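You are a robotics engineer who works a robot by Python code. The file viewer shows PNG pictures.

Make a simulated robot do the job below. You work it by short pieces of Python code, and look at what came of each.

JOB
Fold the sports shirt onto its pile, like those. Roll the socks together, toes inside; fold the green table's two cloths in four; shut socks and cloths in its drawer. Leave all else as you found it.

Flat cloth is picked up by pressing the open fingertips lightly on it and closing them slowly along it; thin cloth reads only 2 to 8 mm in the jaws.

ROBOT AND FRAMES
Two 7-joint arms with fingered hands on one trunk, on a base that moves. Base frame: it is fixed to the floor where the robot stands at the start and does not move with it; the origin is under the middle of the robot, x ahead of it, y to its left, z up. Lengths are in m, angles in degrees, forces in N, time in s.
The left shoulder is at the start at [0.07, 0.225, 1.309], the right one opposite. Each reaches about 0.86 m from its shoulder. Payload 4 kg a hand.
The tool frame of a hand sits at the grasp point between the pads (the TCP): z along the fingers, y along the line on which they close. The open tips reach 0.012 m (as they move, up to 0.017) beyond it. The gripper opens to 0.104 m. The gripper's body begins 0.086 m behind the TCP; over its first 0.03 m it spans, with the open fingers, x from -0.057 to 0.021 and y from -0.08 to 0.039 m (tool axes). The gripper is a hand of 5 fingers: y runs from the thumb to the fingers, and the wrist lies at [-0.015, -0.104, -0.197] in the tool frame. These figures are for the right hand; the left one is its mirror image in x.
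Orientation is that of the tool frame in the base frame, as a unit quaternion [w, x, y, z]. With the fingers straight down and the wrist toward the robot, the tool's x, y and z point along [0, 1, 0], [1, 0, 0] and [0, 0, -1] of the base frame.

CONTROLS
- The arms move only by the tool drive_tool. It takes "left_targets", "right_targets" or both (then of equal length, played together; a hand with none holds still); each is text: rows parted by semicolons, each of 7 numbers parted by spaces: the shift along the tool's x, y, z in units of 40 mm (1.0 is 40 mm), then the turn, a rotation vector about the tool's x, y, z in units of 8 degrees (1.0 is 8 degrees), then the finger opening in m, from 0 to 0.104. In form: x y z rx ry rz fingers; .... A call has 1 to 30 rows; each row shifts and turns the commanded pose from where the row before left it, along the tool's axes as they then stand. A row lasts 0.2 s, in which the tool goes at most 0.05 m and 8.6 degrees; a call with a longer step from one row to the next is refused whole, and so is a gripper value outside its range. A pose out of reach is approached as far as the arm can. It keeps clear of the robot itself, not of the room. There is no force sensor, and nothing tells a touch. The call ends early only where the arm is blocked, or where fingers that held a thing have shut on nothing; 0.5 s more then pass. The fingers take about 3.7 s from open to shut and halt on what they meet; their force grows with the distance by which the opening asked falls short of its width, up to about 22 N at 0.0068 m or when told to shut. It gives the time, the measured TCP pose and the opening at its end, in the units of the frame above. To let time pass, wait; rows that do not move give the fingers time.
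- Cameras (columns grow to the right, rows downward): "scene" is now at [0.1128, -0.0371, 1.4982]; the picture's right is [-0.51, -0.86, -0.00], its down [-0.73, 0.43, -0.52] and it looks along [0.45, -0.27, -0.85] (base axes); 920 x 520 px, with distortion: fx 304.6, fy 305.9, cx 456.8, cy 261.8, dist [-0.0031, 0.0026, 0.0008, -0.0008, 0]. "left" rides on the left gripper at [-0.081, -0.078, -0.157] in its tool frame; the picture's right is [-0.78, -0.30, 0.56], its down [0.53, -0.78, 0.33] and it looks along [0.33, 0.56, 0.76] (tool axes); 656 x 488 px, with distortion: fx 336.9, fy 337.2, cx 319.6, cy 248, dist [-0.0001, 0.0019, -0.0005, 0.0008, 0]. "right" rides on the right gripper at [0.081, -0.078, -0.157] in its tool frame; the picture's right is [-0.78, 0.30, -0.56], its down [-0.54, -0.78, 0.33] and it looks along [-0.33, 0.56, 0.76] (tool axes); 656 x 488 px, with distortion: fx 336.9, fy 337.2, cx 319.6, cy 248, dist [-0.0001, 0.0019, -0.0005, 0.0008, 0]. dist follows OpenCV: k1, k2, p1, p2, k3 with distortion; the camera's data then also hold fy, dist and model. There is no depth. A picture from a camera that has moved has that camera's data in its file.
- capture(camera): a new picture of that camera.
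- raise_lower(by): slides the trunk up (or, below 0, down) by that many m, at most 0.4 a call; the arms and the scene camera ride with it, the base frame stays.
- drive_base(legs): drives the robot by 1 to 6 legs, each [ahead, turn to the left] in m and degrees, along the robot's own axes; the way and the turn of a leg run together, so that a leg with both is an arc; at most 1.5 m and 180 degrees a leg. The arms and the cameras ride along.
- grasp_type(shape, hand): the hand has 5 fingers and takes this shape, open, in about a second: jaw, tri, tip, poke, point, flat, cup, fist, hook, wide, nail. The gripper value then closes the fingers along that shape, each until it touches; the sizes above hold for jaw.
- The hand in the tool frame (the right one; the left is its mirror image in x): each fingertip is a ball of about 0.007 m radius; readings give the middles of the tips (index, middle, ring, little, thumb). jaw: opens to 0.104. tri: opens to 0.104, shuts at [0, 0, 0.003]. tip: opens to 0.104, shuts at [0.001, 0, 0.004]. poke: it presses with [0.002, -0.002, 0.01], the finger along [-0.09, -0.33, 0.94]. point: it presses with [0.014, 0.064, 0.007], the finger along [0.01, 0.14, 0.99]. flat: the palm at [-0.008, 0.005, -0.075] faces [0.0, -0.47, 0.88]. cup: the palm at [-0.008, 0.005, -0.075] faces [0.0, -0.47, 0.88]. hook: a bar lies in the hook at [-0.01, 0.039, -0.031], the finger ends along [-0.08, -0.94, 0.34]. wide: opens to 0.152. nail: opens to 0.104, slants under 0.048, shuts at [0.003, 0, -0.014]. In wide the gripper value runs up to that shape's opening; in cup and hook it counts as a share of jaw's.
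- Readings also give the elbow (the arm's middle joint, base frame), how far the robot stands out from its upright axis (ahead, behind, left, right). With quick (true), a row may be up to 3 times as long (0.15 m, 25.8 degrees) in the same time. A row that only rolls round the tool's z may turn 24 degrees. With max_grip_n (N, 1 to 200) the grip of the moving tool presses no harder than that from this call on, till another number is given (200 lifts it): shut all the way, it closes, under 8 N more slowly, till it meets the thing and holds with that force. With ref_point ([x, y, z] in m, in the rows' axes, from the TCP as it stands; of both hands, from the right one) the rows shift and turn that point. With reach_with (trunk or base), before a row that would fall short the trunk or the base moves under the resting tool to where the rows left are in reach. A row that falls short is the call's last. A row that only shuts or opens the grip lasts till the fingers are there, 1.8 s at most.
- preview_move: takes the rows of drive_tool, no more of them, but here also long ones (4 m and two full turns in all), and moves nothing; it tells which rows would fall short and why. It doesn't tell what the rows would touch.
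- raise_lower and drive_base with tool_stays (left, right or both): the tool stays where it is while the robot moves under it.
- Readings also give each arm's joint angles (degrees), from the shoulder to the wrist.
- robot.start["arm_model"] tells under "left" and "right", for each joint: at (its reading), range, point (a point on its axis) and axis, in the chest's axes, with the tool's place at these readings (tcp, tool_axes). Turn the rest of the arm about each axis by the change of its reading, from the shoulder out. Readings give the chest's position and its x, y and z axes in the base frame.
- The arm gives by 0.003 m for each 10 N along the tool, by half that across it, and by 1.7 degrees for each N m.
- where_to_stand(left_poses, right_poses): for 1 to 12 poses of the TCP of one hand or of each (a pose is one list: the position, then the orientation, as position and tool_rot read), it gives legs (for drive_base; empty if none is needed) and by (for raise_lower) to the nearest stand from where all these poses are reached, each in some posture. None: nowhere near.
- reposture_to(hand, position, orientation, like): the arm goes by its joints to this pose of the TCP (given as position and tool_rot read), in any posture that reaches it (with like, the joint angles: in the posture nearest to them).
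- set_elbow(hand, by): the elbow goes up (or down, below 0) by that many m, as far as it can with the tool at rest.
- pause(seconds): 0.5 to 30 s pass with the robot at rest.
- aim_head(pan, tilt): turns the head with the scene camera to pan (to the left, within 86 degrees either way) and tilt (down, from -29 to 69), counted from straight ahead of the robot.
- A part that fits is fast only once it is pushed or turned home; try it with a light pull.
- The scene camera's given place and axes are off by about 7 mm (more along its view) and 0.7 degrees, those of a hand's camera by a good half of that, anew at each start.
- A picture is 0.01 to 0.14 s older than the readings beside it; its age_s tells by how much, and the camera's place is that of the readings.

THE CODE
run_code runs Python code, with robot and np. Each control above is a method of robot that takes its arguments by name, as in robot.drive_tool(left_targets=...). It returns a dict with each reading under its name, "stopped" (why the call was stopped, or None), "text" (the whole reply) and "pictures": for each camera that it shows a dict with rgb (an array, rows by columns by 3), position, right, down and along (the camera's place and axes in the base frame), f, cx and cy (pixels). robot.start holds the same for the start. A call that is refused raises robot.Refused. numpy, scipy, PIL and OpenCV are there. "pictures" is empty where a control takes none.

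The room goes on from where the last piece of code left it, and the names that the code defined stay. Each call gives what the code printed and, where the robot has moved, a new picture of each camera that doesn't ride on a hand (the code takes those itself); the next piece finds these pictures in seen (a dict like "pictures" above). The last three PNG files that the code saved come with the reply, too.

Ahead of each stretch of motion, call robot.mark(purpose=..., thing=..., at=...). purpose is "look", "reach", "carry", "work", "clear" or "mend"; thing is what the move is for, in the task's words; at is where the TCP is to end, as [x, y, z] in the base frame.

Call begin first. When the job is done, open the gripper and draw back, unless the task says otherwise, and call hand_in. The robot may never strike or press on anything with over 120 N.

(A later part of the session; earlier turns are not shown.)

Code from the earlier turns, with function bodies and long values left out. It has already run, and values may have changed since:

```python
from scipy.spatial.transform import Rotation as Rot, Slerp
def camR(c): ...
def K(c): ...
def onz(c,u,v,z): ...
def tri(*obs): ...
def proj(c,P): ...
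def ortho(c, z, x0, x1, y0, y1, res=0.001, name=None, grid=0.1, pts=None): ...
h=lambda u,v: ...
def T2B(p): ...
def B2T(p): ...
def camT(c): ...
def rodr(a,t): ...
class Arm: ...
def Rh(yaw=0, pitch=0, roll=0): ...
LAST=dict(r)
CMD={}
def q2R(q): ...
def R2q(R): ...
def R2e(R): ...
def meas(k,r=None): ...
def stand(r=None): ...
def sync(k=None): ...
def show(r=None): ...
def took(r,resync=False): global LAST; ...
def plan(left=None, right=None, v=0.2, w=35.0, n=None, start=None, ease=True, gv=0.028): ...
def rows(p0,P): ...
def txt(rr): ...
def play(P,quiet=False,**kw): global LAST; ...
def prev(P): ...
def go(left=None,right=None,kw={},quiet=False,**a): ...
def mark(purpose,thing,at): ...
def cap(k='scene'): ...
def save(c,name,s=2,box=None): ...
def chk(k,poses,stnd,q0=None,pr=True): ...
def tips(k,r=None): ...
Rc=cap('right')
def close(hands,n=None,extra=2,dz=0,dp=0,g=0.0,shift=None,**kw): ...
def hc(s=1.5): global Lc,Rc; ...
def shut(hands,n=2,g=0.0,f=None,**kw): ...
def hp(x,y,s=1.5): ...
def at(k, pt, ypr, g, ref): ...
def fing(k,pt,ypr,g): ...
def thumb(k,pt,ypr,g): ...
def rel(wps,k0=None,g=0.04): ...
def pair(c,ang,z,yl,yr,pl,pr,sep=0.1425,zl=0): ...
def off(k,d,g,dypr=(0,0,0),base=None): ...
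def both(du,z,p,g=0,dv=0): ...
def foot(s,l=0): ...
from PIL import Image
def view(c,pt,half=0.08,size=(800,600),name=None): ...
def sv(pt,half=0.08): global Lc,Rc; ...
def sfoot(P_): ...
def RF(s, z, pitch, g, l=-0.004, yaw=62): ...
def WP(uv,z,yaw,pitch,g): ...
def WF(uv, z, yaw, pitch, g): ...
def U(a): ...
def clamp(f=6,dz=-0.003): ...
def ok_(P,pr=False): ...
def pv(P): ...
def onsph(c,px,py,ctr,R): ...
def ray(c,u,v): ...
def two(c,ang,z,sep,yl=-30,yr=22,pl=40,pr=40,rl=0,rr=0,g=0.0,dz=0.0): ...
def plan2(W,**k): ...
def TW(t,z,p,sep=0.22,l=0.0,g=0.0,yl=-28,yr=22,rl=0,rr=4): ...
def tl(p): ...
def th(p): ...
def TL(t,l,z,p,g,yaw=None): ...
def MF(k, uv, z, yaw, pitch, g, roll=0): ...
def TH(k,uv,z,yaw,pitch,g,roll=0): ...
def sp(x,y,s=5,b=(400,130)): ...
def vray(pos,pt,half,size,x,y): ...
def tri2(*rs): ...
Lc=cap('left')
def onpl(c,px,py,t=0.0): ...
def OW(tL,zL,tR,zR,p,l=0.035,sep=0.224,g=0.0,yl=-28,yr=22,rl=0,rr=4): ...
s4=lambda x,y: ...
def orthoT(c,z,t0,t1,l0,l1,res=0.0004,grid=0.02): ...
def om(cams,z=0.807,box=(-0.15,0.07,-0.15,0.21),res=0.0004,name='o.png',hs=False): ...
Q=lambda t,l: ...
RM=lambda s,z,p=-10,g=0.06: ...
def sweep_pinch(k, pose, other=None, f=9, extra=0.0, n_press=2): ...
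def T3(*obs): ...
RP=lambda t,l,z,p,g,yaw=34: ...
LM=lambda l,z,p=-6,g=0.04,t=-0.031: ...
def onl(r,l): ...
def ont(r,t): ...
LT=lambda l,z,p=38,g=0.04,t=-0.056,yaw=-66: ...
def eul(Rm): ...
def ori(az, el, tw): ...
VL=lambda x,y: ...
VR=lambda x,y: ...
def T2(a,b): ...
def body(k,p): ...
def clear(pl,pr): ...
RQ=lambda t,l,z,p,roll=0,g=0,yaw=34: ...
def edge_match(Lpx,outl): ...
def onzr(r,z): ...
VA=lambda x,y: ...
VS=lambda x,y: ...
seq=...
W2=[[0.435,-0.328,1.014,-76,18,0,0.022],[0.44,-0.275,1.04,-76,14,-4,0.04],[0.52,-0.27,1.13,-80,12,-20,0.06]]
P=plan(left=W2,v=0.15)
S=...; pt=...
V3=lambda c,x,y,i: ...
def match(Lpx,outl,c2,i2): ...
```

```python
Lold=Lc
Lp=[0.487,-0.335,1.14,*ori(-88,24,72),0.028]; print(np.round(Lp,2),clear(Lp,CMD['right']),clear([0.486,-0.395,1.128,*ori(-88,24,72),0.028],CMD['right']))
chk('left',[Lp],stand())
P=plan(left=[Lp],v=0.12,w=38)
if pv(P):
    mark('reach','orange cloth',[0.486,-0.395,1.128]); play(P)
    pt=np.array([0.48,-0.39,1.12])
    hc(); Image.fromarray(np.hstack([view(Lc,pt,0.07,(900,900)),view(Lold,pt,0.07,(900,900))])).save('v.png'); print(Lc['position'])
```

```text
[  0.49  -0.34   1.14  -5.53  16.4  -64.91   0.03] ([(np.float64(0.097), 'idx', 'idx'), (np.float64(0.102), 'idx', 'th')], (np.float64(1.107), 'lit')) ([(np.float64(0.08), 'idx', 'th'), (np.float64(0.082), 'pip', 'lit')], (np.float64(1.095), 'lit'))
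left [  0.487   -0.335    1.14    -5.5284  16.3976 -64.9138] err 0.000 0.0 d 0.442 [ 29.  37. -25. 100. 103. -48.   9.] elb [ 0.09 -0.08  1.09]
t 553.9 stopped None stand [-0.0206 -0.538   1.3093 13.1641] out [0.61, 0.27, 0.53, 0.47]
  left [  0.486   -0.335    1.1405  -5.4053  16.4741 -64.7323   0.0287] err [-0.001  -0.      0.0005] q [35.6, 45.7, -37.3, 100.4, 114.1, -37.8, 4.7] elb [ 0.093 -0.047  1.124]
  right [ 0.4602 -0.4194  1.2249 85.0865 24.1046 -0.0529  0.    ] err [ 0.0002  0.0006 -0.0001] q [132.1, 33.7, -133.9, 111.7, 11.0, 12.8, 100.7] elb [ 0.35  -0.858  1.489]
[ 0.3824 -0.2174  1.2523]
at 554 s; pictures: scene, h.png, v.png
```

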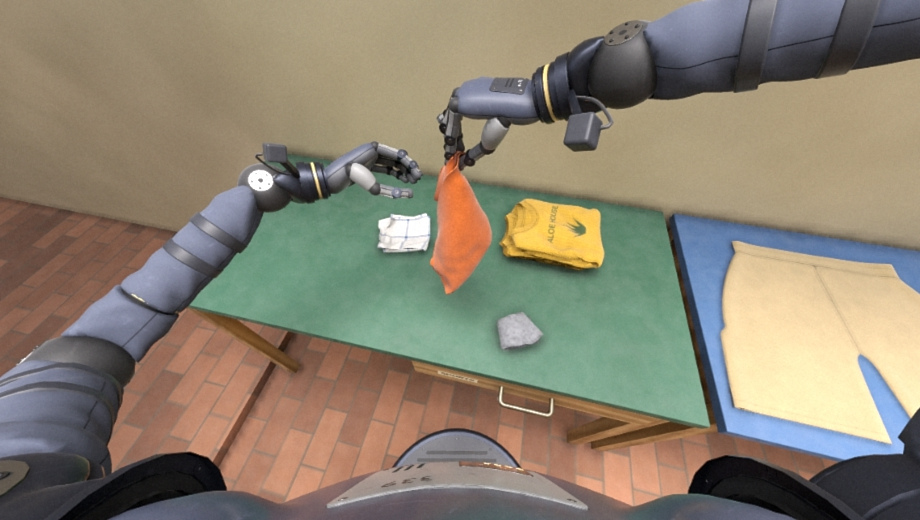

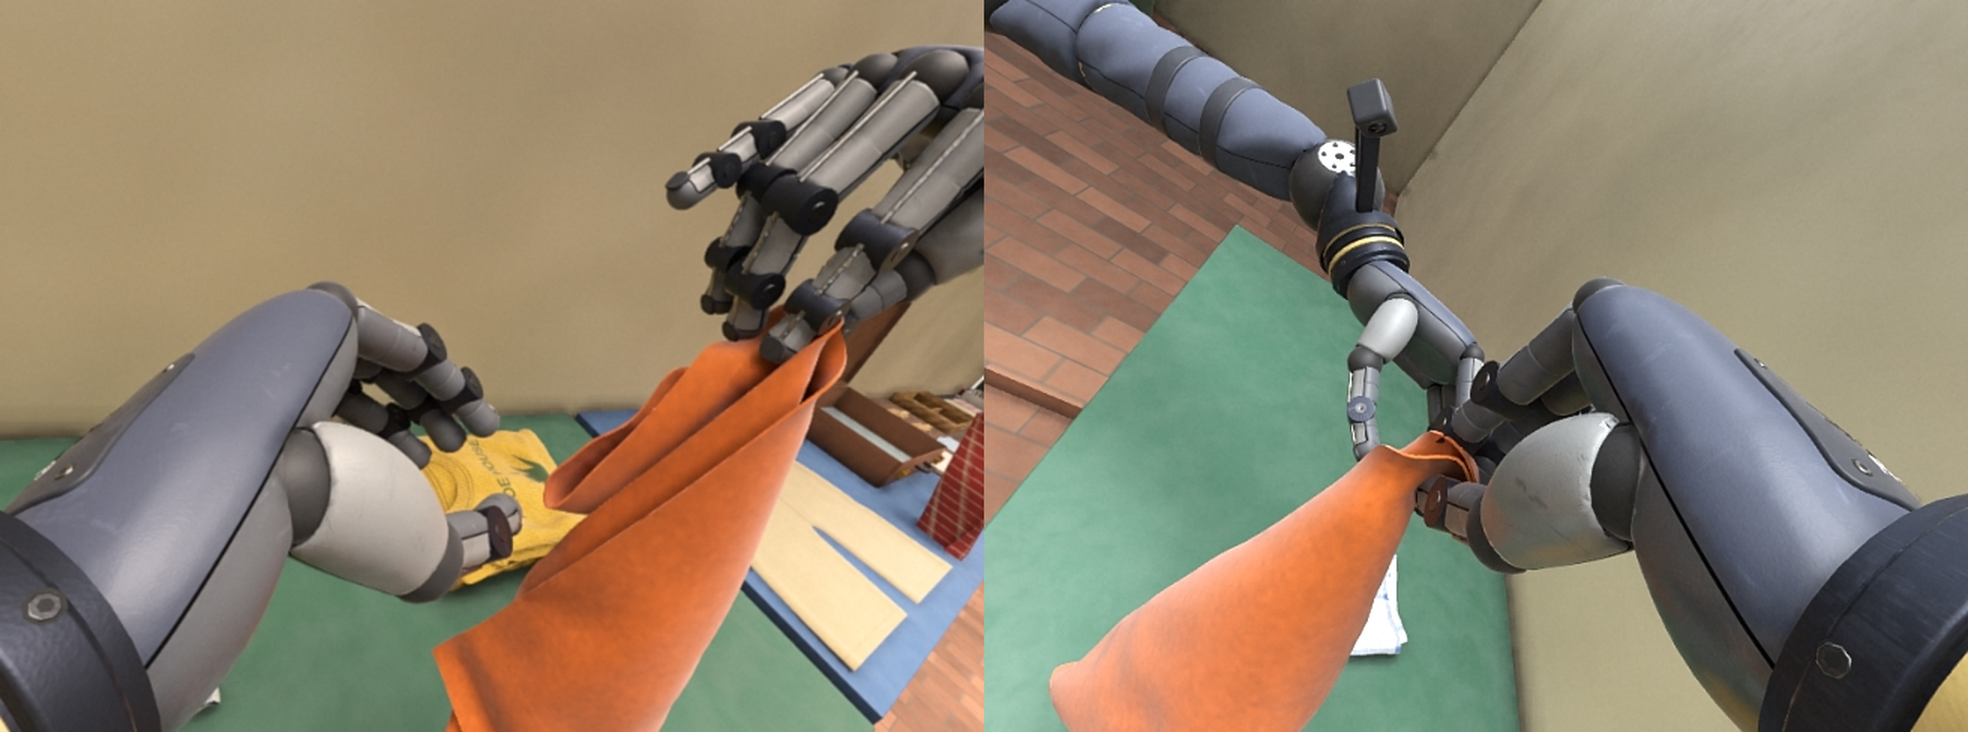

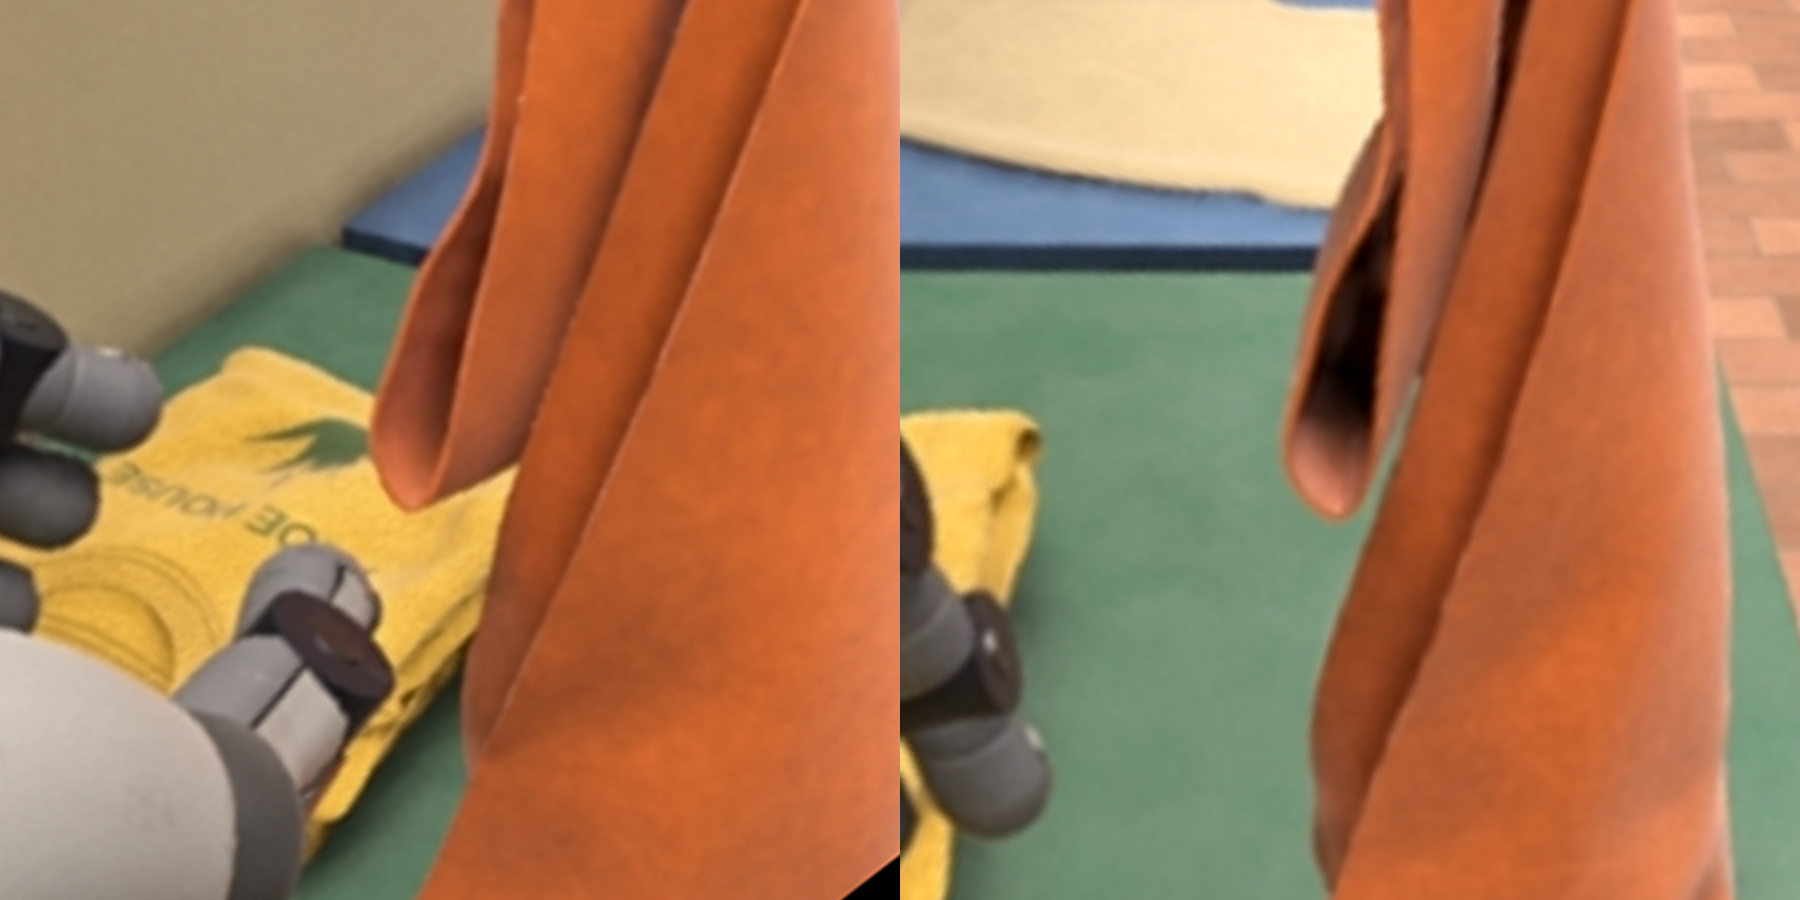

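```python
VN=lambda x,y: vray(Lc['position'],pt,0.07,(900,900),x,y); VO=lambda x,y: vray(Lold['position'],pt,0.07,(900,900),x-900,y)
print("A'",tri2(VN(411,511),VO(1335,520)))
def match2(px_,outl,A=VN,B=VO):
    for px in px_:
        best=[]
        for q in np.array([np.array(outl[i])+(np.array(outl[i+1])-outl[i])*s for i in range(len(outl)-1) for s in np.linspace(0,1,20)]):
            p,e=tri2(A(*px),B(*q)); best.append((e[0],p))
        e,p=min(best,key=lambda x:x[0]); print(px,p,e)
print('inner lip'); match2([(445,440),(470,320),(505,180)],[(1365,500),(1380,400),(1395,280),(1405,160),(1408,50)])
print('outer lip'); match2([(372,440),(410,330),(480,190)],[(1300,495),(1285,440),(1305,350),(1340,260),(1385,170),(1390,60)])
print('bottom edge'); match2([(640,120),(580,300),(520,465),(480,610)],[(1520,20),(1470,210),(1420,375),(1370,545),(1325,680),(1310,750)])
print('top edge'); match2([(740,160),(650,380),(560,580)],[(1635,10),(1570,240),(1500,460),(1420,670),(1340,890)])
print(tips('left'))
```

```text
A' (array([ 0.4823, -0.3817,  1.1127]), [0.0, 0.0])
inner lip
(445, 440) [ 0.4764 -0.3821  1.1274] 0.0001
(470, 320) [ 0.4741 -0.3854  1.1469] 0.0001
(505, 180) [ 0.4725 -0.392   1.166 ] 0.0
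outer lip
(372, 440) [ 0.4888 -0.3813  1.1239] 0.0001
(410, 330) [ 0.4864 -0.3892  1.1399] 0.0001
(480, 190) [ 0.4767 -0.3927  1.1633] 0.0
bottom edge
(640, 120) [ 0.4582 -0.4046  1.1735] 0.0003
(580, 300) [ 0.4646 -0.4019  1.145 ] 0.0002
(520, 465) [ 0.4722 -0.3988  1.1145] 0.0001
(480, 610) [ 0.4799 -0.4004  1.0801] 0.0002
top edge
(740, 160) [ 0.4429 -0.4031  1.1715] 0.0004
(650, 380) [ 0.4509 -0.3973  1.1373] 0.0002
(560, 580) [ 0.4605 -0.3908  1.1017] 0.0003
[[ 0.5039 -0.3436  1.1496]
 [ 0.5102 -0.3358  1.1356]
 [ 0.5148 -0.3268  1.122 ]
 [ 0.5212 -0.3087  1.1158]
 [ 0.469  -0.3358  1.1343]]
at 554 s; pictures: none, as the robot has not moved
```

```python
o_=ori(-94,24,76)
W=[[0.4835,-0.368,1.134,*o_,0.021],[0.480,-0.3985,1.129,*o_,0.02]]
mark('reach','orange cloth',W[-1]); go(left=W,v=0.06,quiet=True)
Lc=cap('left'); a=view(Lc,pt,0.07,(900,900))
shut(['left'],n=1)
hc(); Image.fromarray(np.hstack([a,view(Lc,pt,0.07,(900,900))])).save('v.png')
```

```text
t 557.7 stopped None stand [-0.0207 -0.5381  1.3093 13.1641] out [0.59, 0.27, 0.51, 0.47]
  left [  0.4797  -0.3986   1.1292  -9.7887  13.1027 -65.3283   0.    ] err [-0.0003 -0.0001  0.0002] q [39.1, 40.7, -44.4, 101.7, 107.4, -36.8, 12.6] elb [ 0.119 -0.064  1.117]
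  right [ 0.4602 -0.4194  1.2249 85.0865 24.1046 -0.0529  0.    ] err [ 0.0002  0.0006 -0.0001] q [132.1, 33.7, -133.9, 111.7, 11.0, 12.8, 100.7] elb [ 0.35  -0.858  1.489]
left tips [[-0.0072, 0.0039, 0.0044], [0.0108, 0.0042, 0.0048], [0.0283, -0.0013, 0.0011], [0.0431, 0.0009, -0.0118], [-0.0009, -0.0087, 0.0037]]
at 558 s; pictures: scene, h.png, v.png
```

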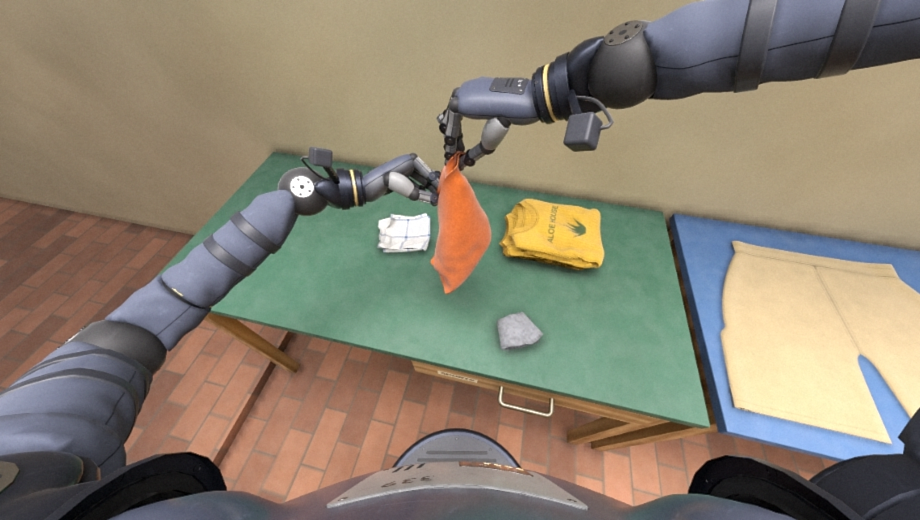

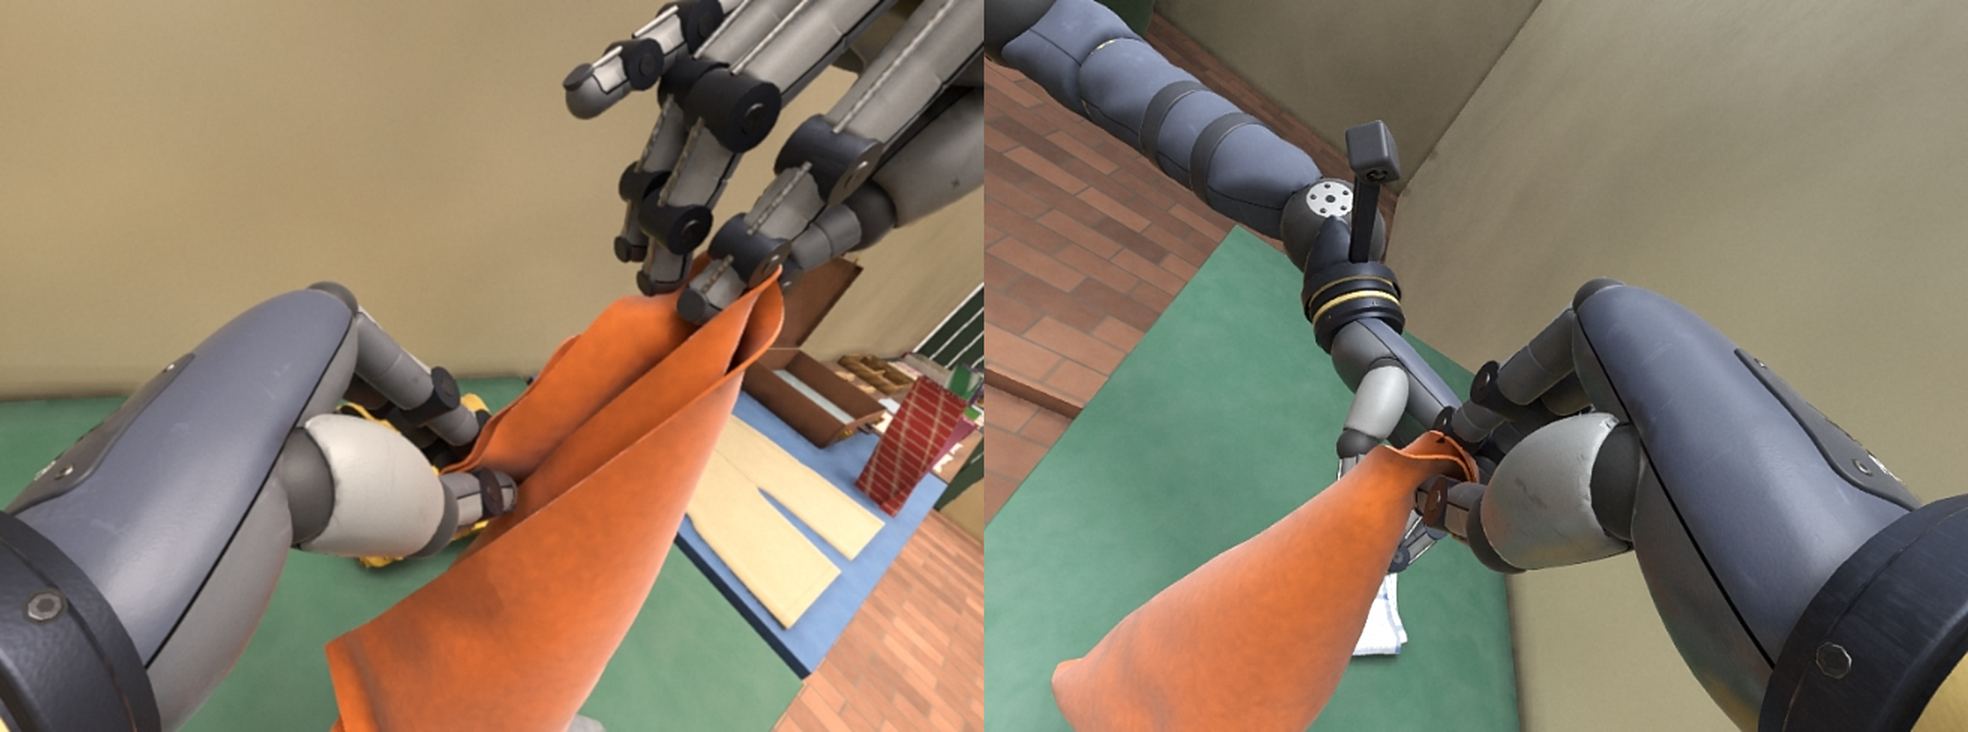

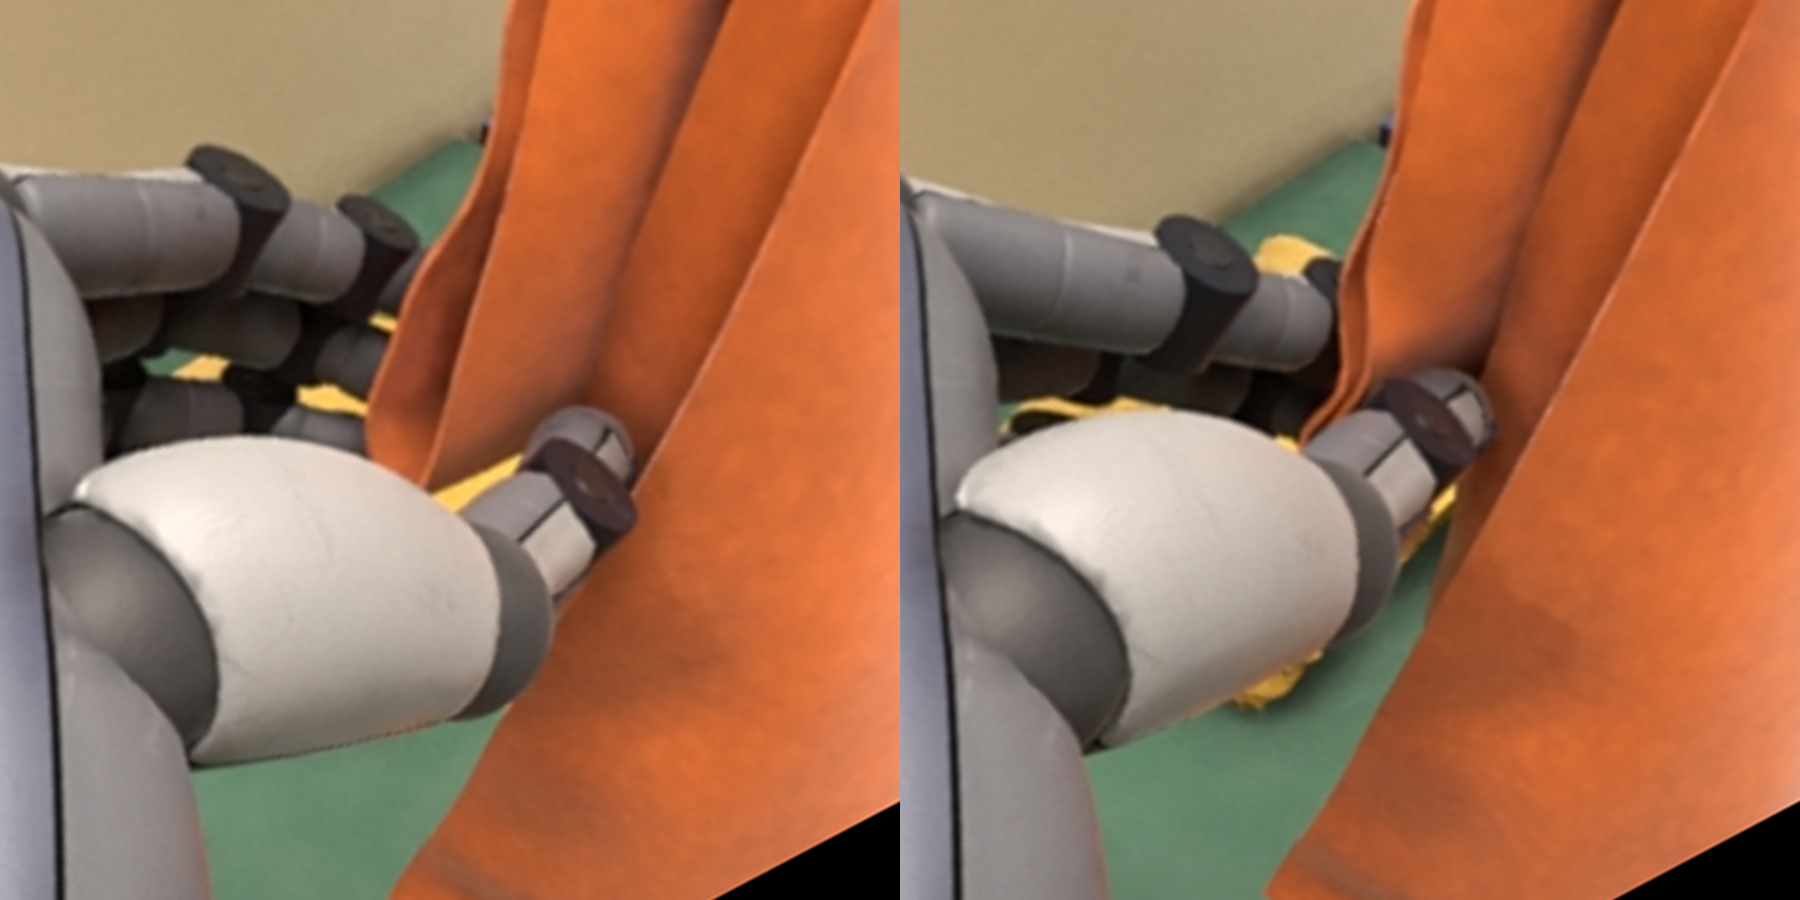

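```python
def SW(v,z,pl,pr,u=0.292,sep=0.100,g=0.0,dv=0.0,dz=0.0): return [u+sep,v+dv,z+dz,-82,pl,-14,g],[u,v,z,86,pr,-6,g]
L0,R0=CMD['left'].copy(),CMD['right'].copy()
L1,R1=[np.array(x) for x in SW(-0.37,1.125,12,12)]
c0=(L0[:3]+R0[:3])/2; c1=(L1[:3]+R1[:3])/2; d0=L0[:3]-R0[:3]; d1=L1[:3]-R1[:3]; n0=np.linalg.norm(d0); n1=np.linalg.norm(d1)
from scipy.spatial.transform import Slerp
sl=Slerp([0,1],Rot.from_matrix([Rh(*L0[3:6]),Rh(*L1[3:6])]))
W=[]
for s in [0.25,0.5,0.75,1.0]:
    om_=np.arccos(d0@d1/n0/n1); d=(np.sin((1-s)*om_)*d0/n0+np.sin(s*om_)*d1/n1)/np.sin(om_); n_=n0+(n1-n0)*s-0.004*np.sin(np.pi*s); c=c0+(c1-c0)*s+np.array([0,0,0.015*np.sin(np.pi*s)])
    W.append((np.r_[c+d*n_/2,eul(sl(s).as_matrix()),0],np.r_[c-d*n_/2,R0[3:6]+(R1[3:6]-R0[3:6])*s,0]))
later=[SW(-0.365,1.06,14,8),SW(-0.30,1.0,20,0),SW(-0.20,0.92,22,-6),SW(-0.27,0.925,5,8),SW(-0.335,0.85,-8,15),SW(-0.345,0.824,-12,18)]
for a,b in W+later: print(clear(a,b))
chk('left',[w[0] for w in W+later],stand()); chk('right',[w[1] for w in W+later],stand())
P=plan2(W,v=0.13,w=35); print(len(P['left']),pv(P))
Pall=plan2(W+later,v=0.24,w=42); print(len(Pall['left']),pv(Pall))
```

```text
([(np.float64(0.063), 'pip', 'lit'), (np.float64(0.071), 'mcp', 'lit')], (np.float64(1.104), 'lit'))
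([(np.float64(0.051), 'pip', 'lit'), (np.float64(0.06), 'mcp', 'lit')], (np.float64(1.116), 'lit'))
([(np.float64(0.049), 'pip', 'lit'), (np.float64(0.05), 'mcp', 'litpip')], (np.float64(1.12), 'th'))
([(np.float64(0.042), 'idx', 'lit'), (np.float64(0.045), 'thenar', 'litpip')], (np.float64(1.112), 'th'))
([(np.float64(0.042), 'idx', 'lit'), (np.float64(0.043), 'thenar', 'litpip')], (np.float64(1.047), 'th'))
([(np.float64(0.041), 'thenar', 'litpip'), (np.float64(0.042), 'idx', 'lit')], (np.float64(0.987), 'th'))
([(np.float64(0.038), 'thenar', 'litpip'), (np.float64(0.042), 'idx', 'lit')], (np.float64(0.906), 'th'))
([(np.float64(0.04), 'thenar', 'litpip'), (np.float64(0.042), 'idx', 'lit')], (np.float64(0.913), 'th'))
([(np.float64(0.04), 'thenar', 'litpip'), (np.float64(0.043), 'idx', 'lit')], (np.float64(0.839), 'idx'))
([(np.float64(0.04), 'thenar', 'litpip'), (np.float64(0.043), 'idx', 'lit')], (np.float64(0.812), 'idx'))
left [  0.4632  -0.3903   1.1339 -27.2472  18.6271 -53.227 ] err 0.000 0.0 d 0.456 [ 38.  33. -32.  97. 105. -60.  -1.] elb [ 0.14 -0.09  1.1 ]
left [  0.4432  -0.383    1.1363 -46.0241  20.5531 -39.5188] err 0.000 0.0 d 0.466 [ 44.  32. -33.  94. 106. -73. -14.] elb [ 0.17 -0.1   1.12]
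left [  0.4198  -0.3762   1.1327 -64.7232  18.2083 -25.9017] err 0.000 0.0 d 0.464 [ 52.  34. -42.  95. 110. -79. -27.] elb [ 0.18 -0.08  1.15]
left [  0.392  -0.37    1.125 -82.     12.    -14.   ] err 0.000 0.0 d 0.446 [ 61.  38. -53.  99. 112. -81. -38.] elb [ 0.19 -0.06  1.19]
left [  0.392  -0.365   1.06  -82.     14.    -14.   ] err 0.000 0.0 d 0.456 [ 53.  39. -54.  97. 110. -78. -46.] elb [ 0.17 -0.06  1.16]
left [  0.392  -0.3     1.    -82.     20.    -14.   ] err 0.000 0.0 d 0.497 [ 43.  42. -48.  86. 114. -82. -65.] elb [ 0.13 -0.06  1.13]
left [  0.392  -0.2     0.92  -82.     22.    -14.   ] err 0.000 0.0 d 0.574 [ 42.  40. -46.  60. 115. -92. -89.] elb [ 0.13 -0.06  1.12]
left [  0.392  -0.27    0.925 -82.      5.    -14.   ] err 0.000 0.0 d 0.513 [ 46.  41. -58.  81. 103. -79. -65.] elb [ 0.14 -0.06  1.14]
left [  0.392  -0.335   0.85  -82.     -8.    -14.   ] err 0.000 0.0 d 0.519 [ 48.  31. -70.  79.  87. -72. -53.] elb [ 0.18 -0.1   1.12]
left [  0.392  -0.345   0.824 -82.    -12.    -14.   ] err 0.000 0.0 d 0.530 [ 47.  27. -73.  76.  83. -71. -50.] elb [ 0.19 -0.12  1.11]
right [ 0.4128 -0.4086  1.2153 85.25   21.     -1.5   ] err 0.000 0.0 d 0.355 [ 137.   30. -135.  120.   15.    4.  101.] elb [ 0.34 -0.84  1.51]
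right [ 0.3688 -0.3963  1.1957 85.5    18.     -3.    ] err 0.000 0.0 d 0.323 [ 136.   26. -131.  127.   39.   -6.   80.] elb [ 0.34 -0.82  1.52]
right [ 0.3282 -0.3834  1.1645 85.75   15.     -4.5   ] err 0.000 0.0 d 0.300 [ 107.   31. -103.  131.   58.  -37.   49.] elb [ 0.41 -0.83  1.39]
right [ 0.292 -0.37   1.125 86.    12.    -6.   ] err 0.000 0.0 d 0.290 [ 88.  24. -91. 134.  49. -56.  47.] elb [ 0.43 -0.78  1.3 ]
right [ 0.292 -0.365  1.06  86.     8.    -6.   ] err 0.000 0.0 d 0.311 [ 73.  22. -90. 129.  42. -62.  39.] elb [ 0.42 -0.77  1.22]
right [ 0.292 -0.3    1.    86.     0.    -6.   ] err 0.000 0.0 d 0.398 [ 66.   7. -90. 110.  43. -67.  31.] elb [ 0.4  -0.69  1.17]
right [ 0.292 -0.2    0.92  86.    -6.    -6.   ] err 0.000 0.0 d 0.526 [ 55. -13. -88.  77.  40. -64.  17.] elb [ 0.33 -0.59  1.13]
right [ 0.292 -0.27   0.925 86.     8.    -6.   ] err 0.000 0.0 d 0.435 [ 45.   6. -84. 102.  26. -57.  19.] elb [ 0.33 -0.7   1.08]
right [ 0.292 -0.335  0.85  86.    15.    -6.   ] err 0.000 0.0 d 0.428 [ 30.  20. -81. 103.  17. -38.  12.] elb [ 0.28 -0.8   1.04]
right [ 0.292 -0.345  0.824 86.    18.    -6.   ] err 0.000 0.0 d 0.442 [ 24.  21. -77. 100.  17. -30.   7.] elb [ 0.25 -0.81  1.02]
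13 True
27 True
at 558 s; pictures: scene
```

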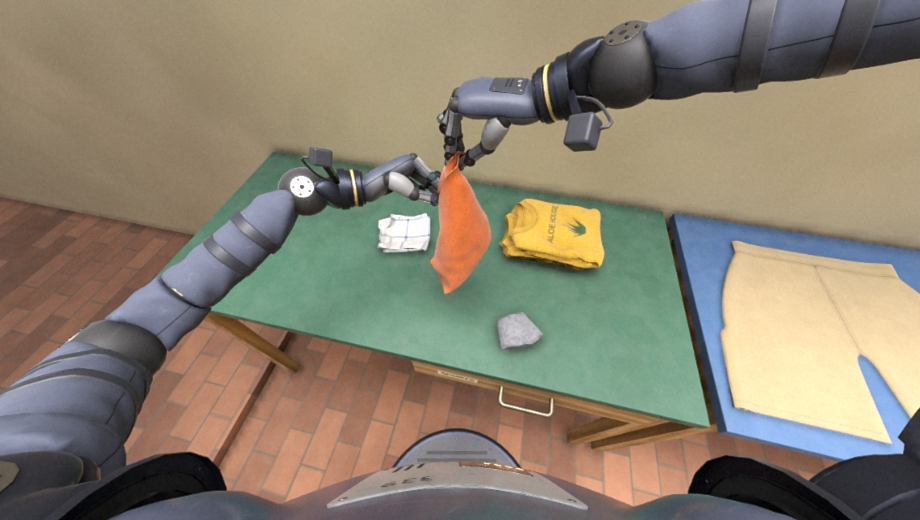

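```python
mark('work','orange cloth',R1); play(P); print(LAST['left_fingertips'],LAST['right_fingertips'])
pt=np.array([0.34,-0.37,0.97])
hc(); S=cap('scene'); Image.fromarray(np.hstack([view(Lc,pt,0.13,(660,800)),view(S,pt,0.13,(660,800)),view(Rc,pt,0.13,(660,800))])).save('v.png'); print(Lc['position'],Rc['position'])
```

```text
t 560.9 stopped None stand [-0.0207 -0.5378  1.3093 13.1641] out [0.57, 0.27, 0.49, 0.34]
  left [  0.3896  -0.3696   1.1242 -82.2815  11.8504 -14.1207   0.    ] err [-0.0024  0.0004 -0.0008] q [58.0, 36.8, -49.1, 99.5, 109.6, -84.1, -36.6] elb [ 0.187 -0.068  1.176]
  right [ 0.2946 -0.3687  1.1256 85.6874 12.3344 -6.087   0.    ] err [0.0026 0.0013 0.0006] q [131.0, 9.0, -127.6, 133.3, 18.7, -27.0, 106.7] elb [ 0.356 -0.718  1.516]
[[-0.0072, 0.0039, 0.0044], [0.0109, 0.003, 0.0028], [0.0283, -0.0013, 0.0011], [0.0431, 0.0009, -0.0118], [-0.001, -0.0077, 0.0033]] [[0.0075, 0.0031, 0.0039], [-0.0119, -0.0001, 0.0043], [-0.0273, -0.0017, 0.0014], [-0.0432, 0.0434, -0.012], [0.0, -0.0099, 0.0032]]
[ 0.3348 -0.2646  1.2758] [ 0.1893 -0.4692  1.2529]
at 562 s; pictures: scene, h.png, v.png
```

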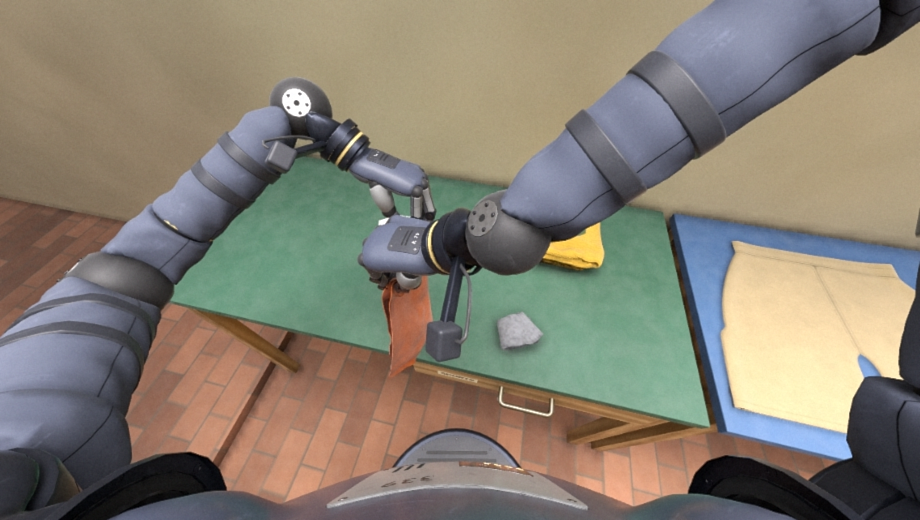

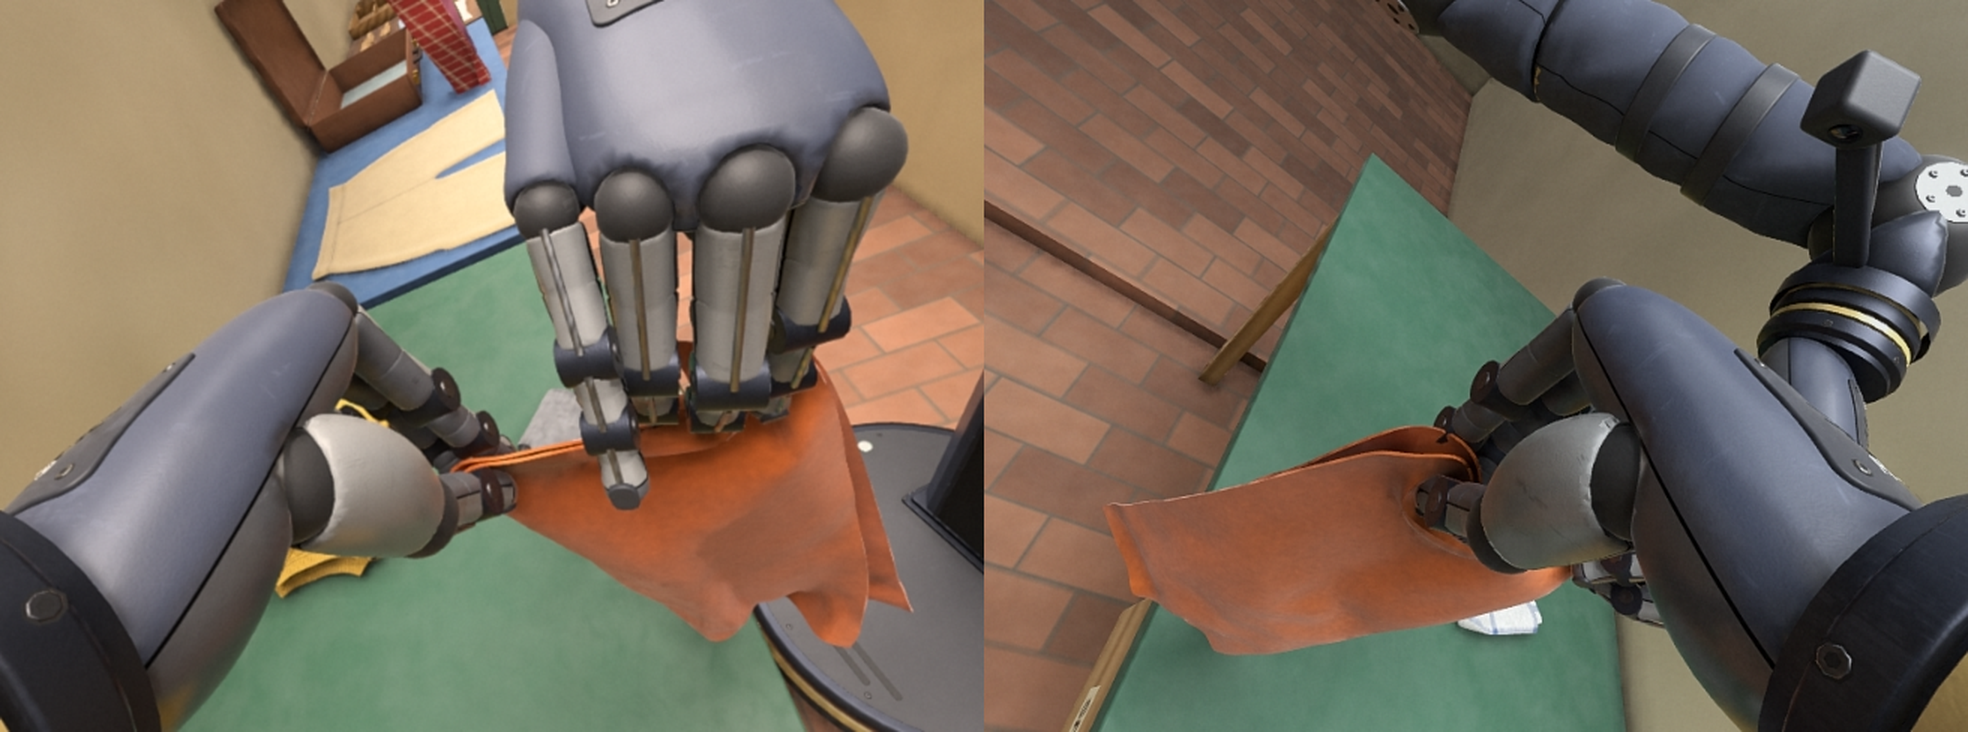

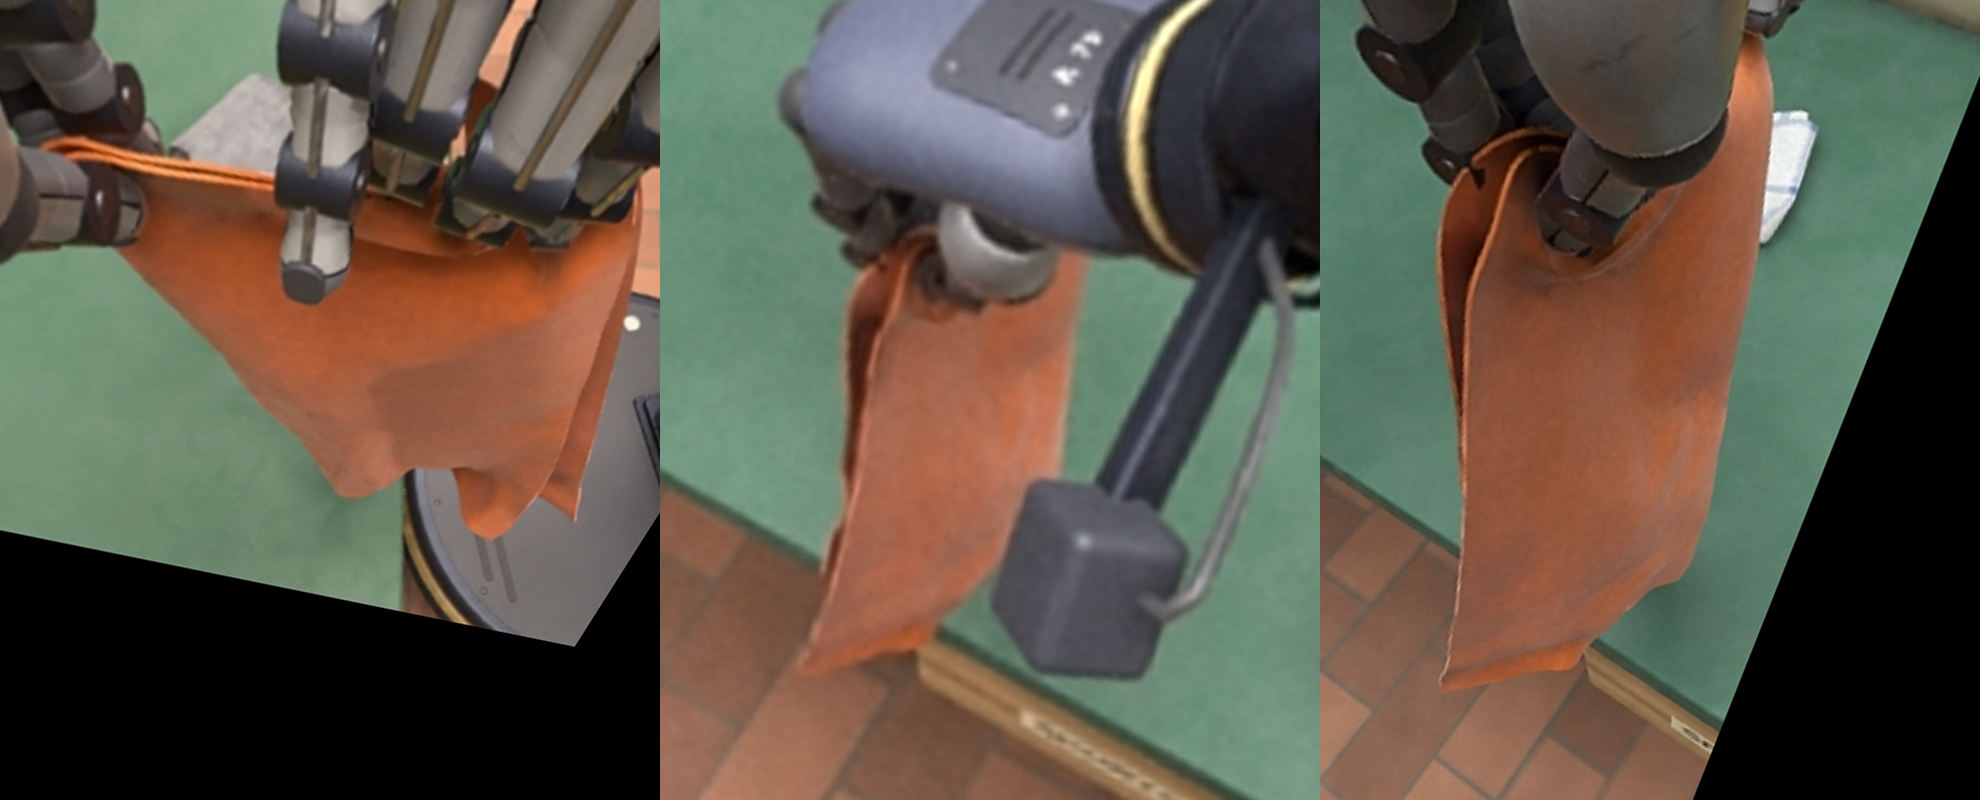

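```python
V3=lambda c,x,y,i: vray(c['position'],pt,0.13,(660,800),x-660*i,y)
print('B2',tri2(V3(Lc,577,520,0),V3(Rc,1442,692,2)),tri2(V3(Lc,577,520,0),V3(S,800,675,1)))
print('A',tri2(V3(Lc,350,497,0),V3(Rc,1678,580,2)))
print('k',tri2(V3(Lc,455,470,0),V3(Rc,1580,668,2)),tri2(V3(Lc,492,540,0),V3(S,822,572,1)))
for px in [(350,497),(492,540),(415,468),(455,470)]:
    o,d=V3(Lc,*px,0); print(px,[(o+d*(z-o[2])/d[2]).round(3) for z in (0.86,0.88)])
for px in [(632,240),(590,380),(560,470)]:
    o,d=V3(Lc,*px,0); print('edge',px,(o+d*(-0.368-o[1])/d[1]).round(3))
for px in [(125,250),(230,360),(300,440)]:
    o,d=V3(Lc,*px,0); print('crease',px,(o+d*(-0.368-o[1])/d[1]).round(3))
Image.fromarray(np.hstack([view(Lc,[0.3,-0.37,0.88],0.10,(900,700)),view(Rc,[0.3,-0.37,0.88],0.10,(900,700))])).save('v2.png')
```

```text
B2 (array([ 0.217 , -0.3453,  0.8774]), [0.0011, 0.0011]) (array([ 0.2235, -0.3447,  0.891 ]), [0.0022, 0.0022])
A (array([ 0.3361, -0.3793,  0.786 ]), [0.0109, 0.0109])
k (array([ 0.2681, -0.3792,  0.8285]), [0.0029, 0.0029]) (array([ 0.2645, -0.331 ,  0.8994]), [0.001, 0.001])
(350, 497) [array([ 0.329, -0.356,  0.86 ]), array([ 0.329, -0.351,  0.88 ])]
(492, 540) [array([ 0.256, -0.337,  0.86 ]), array([ 0.26 , -0.334,  0.88 ])]
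(415, 468) [array([ 0.296, -0.373,  0.86 ]), array([ 0.298, -0.367,  0.88 ])]
(455, 470) [array([ 0.275, -0.373,  0.86 ]), array([ 0.278, -0.367,  0.88 ])]
edge (632, 240) [ 0.268 -0.368  1.103]
edge (590, 380) [ 0.25  -0.368  1.01 ]
edge (560, 470) [ 0.228 -0.368  0.888]
crease (125, 250) [ 0.393 -0.368  1.087]
crease (230, 360) [ 0.374 -0.368  1.013]
crease (300, 440) [ 0.354 -0.368  0.918]
at 562 s; pictures: v2.png
```

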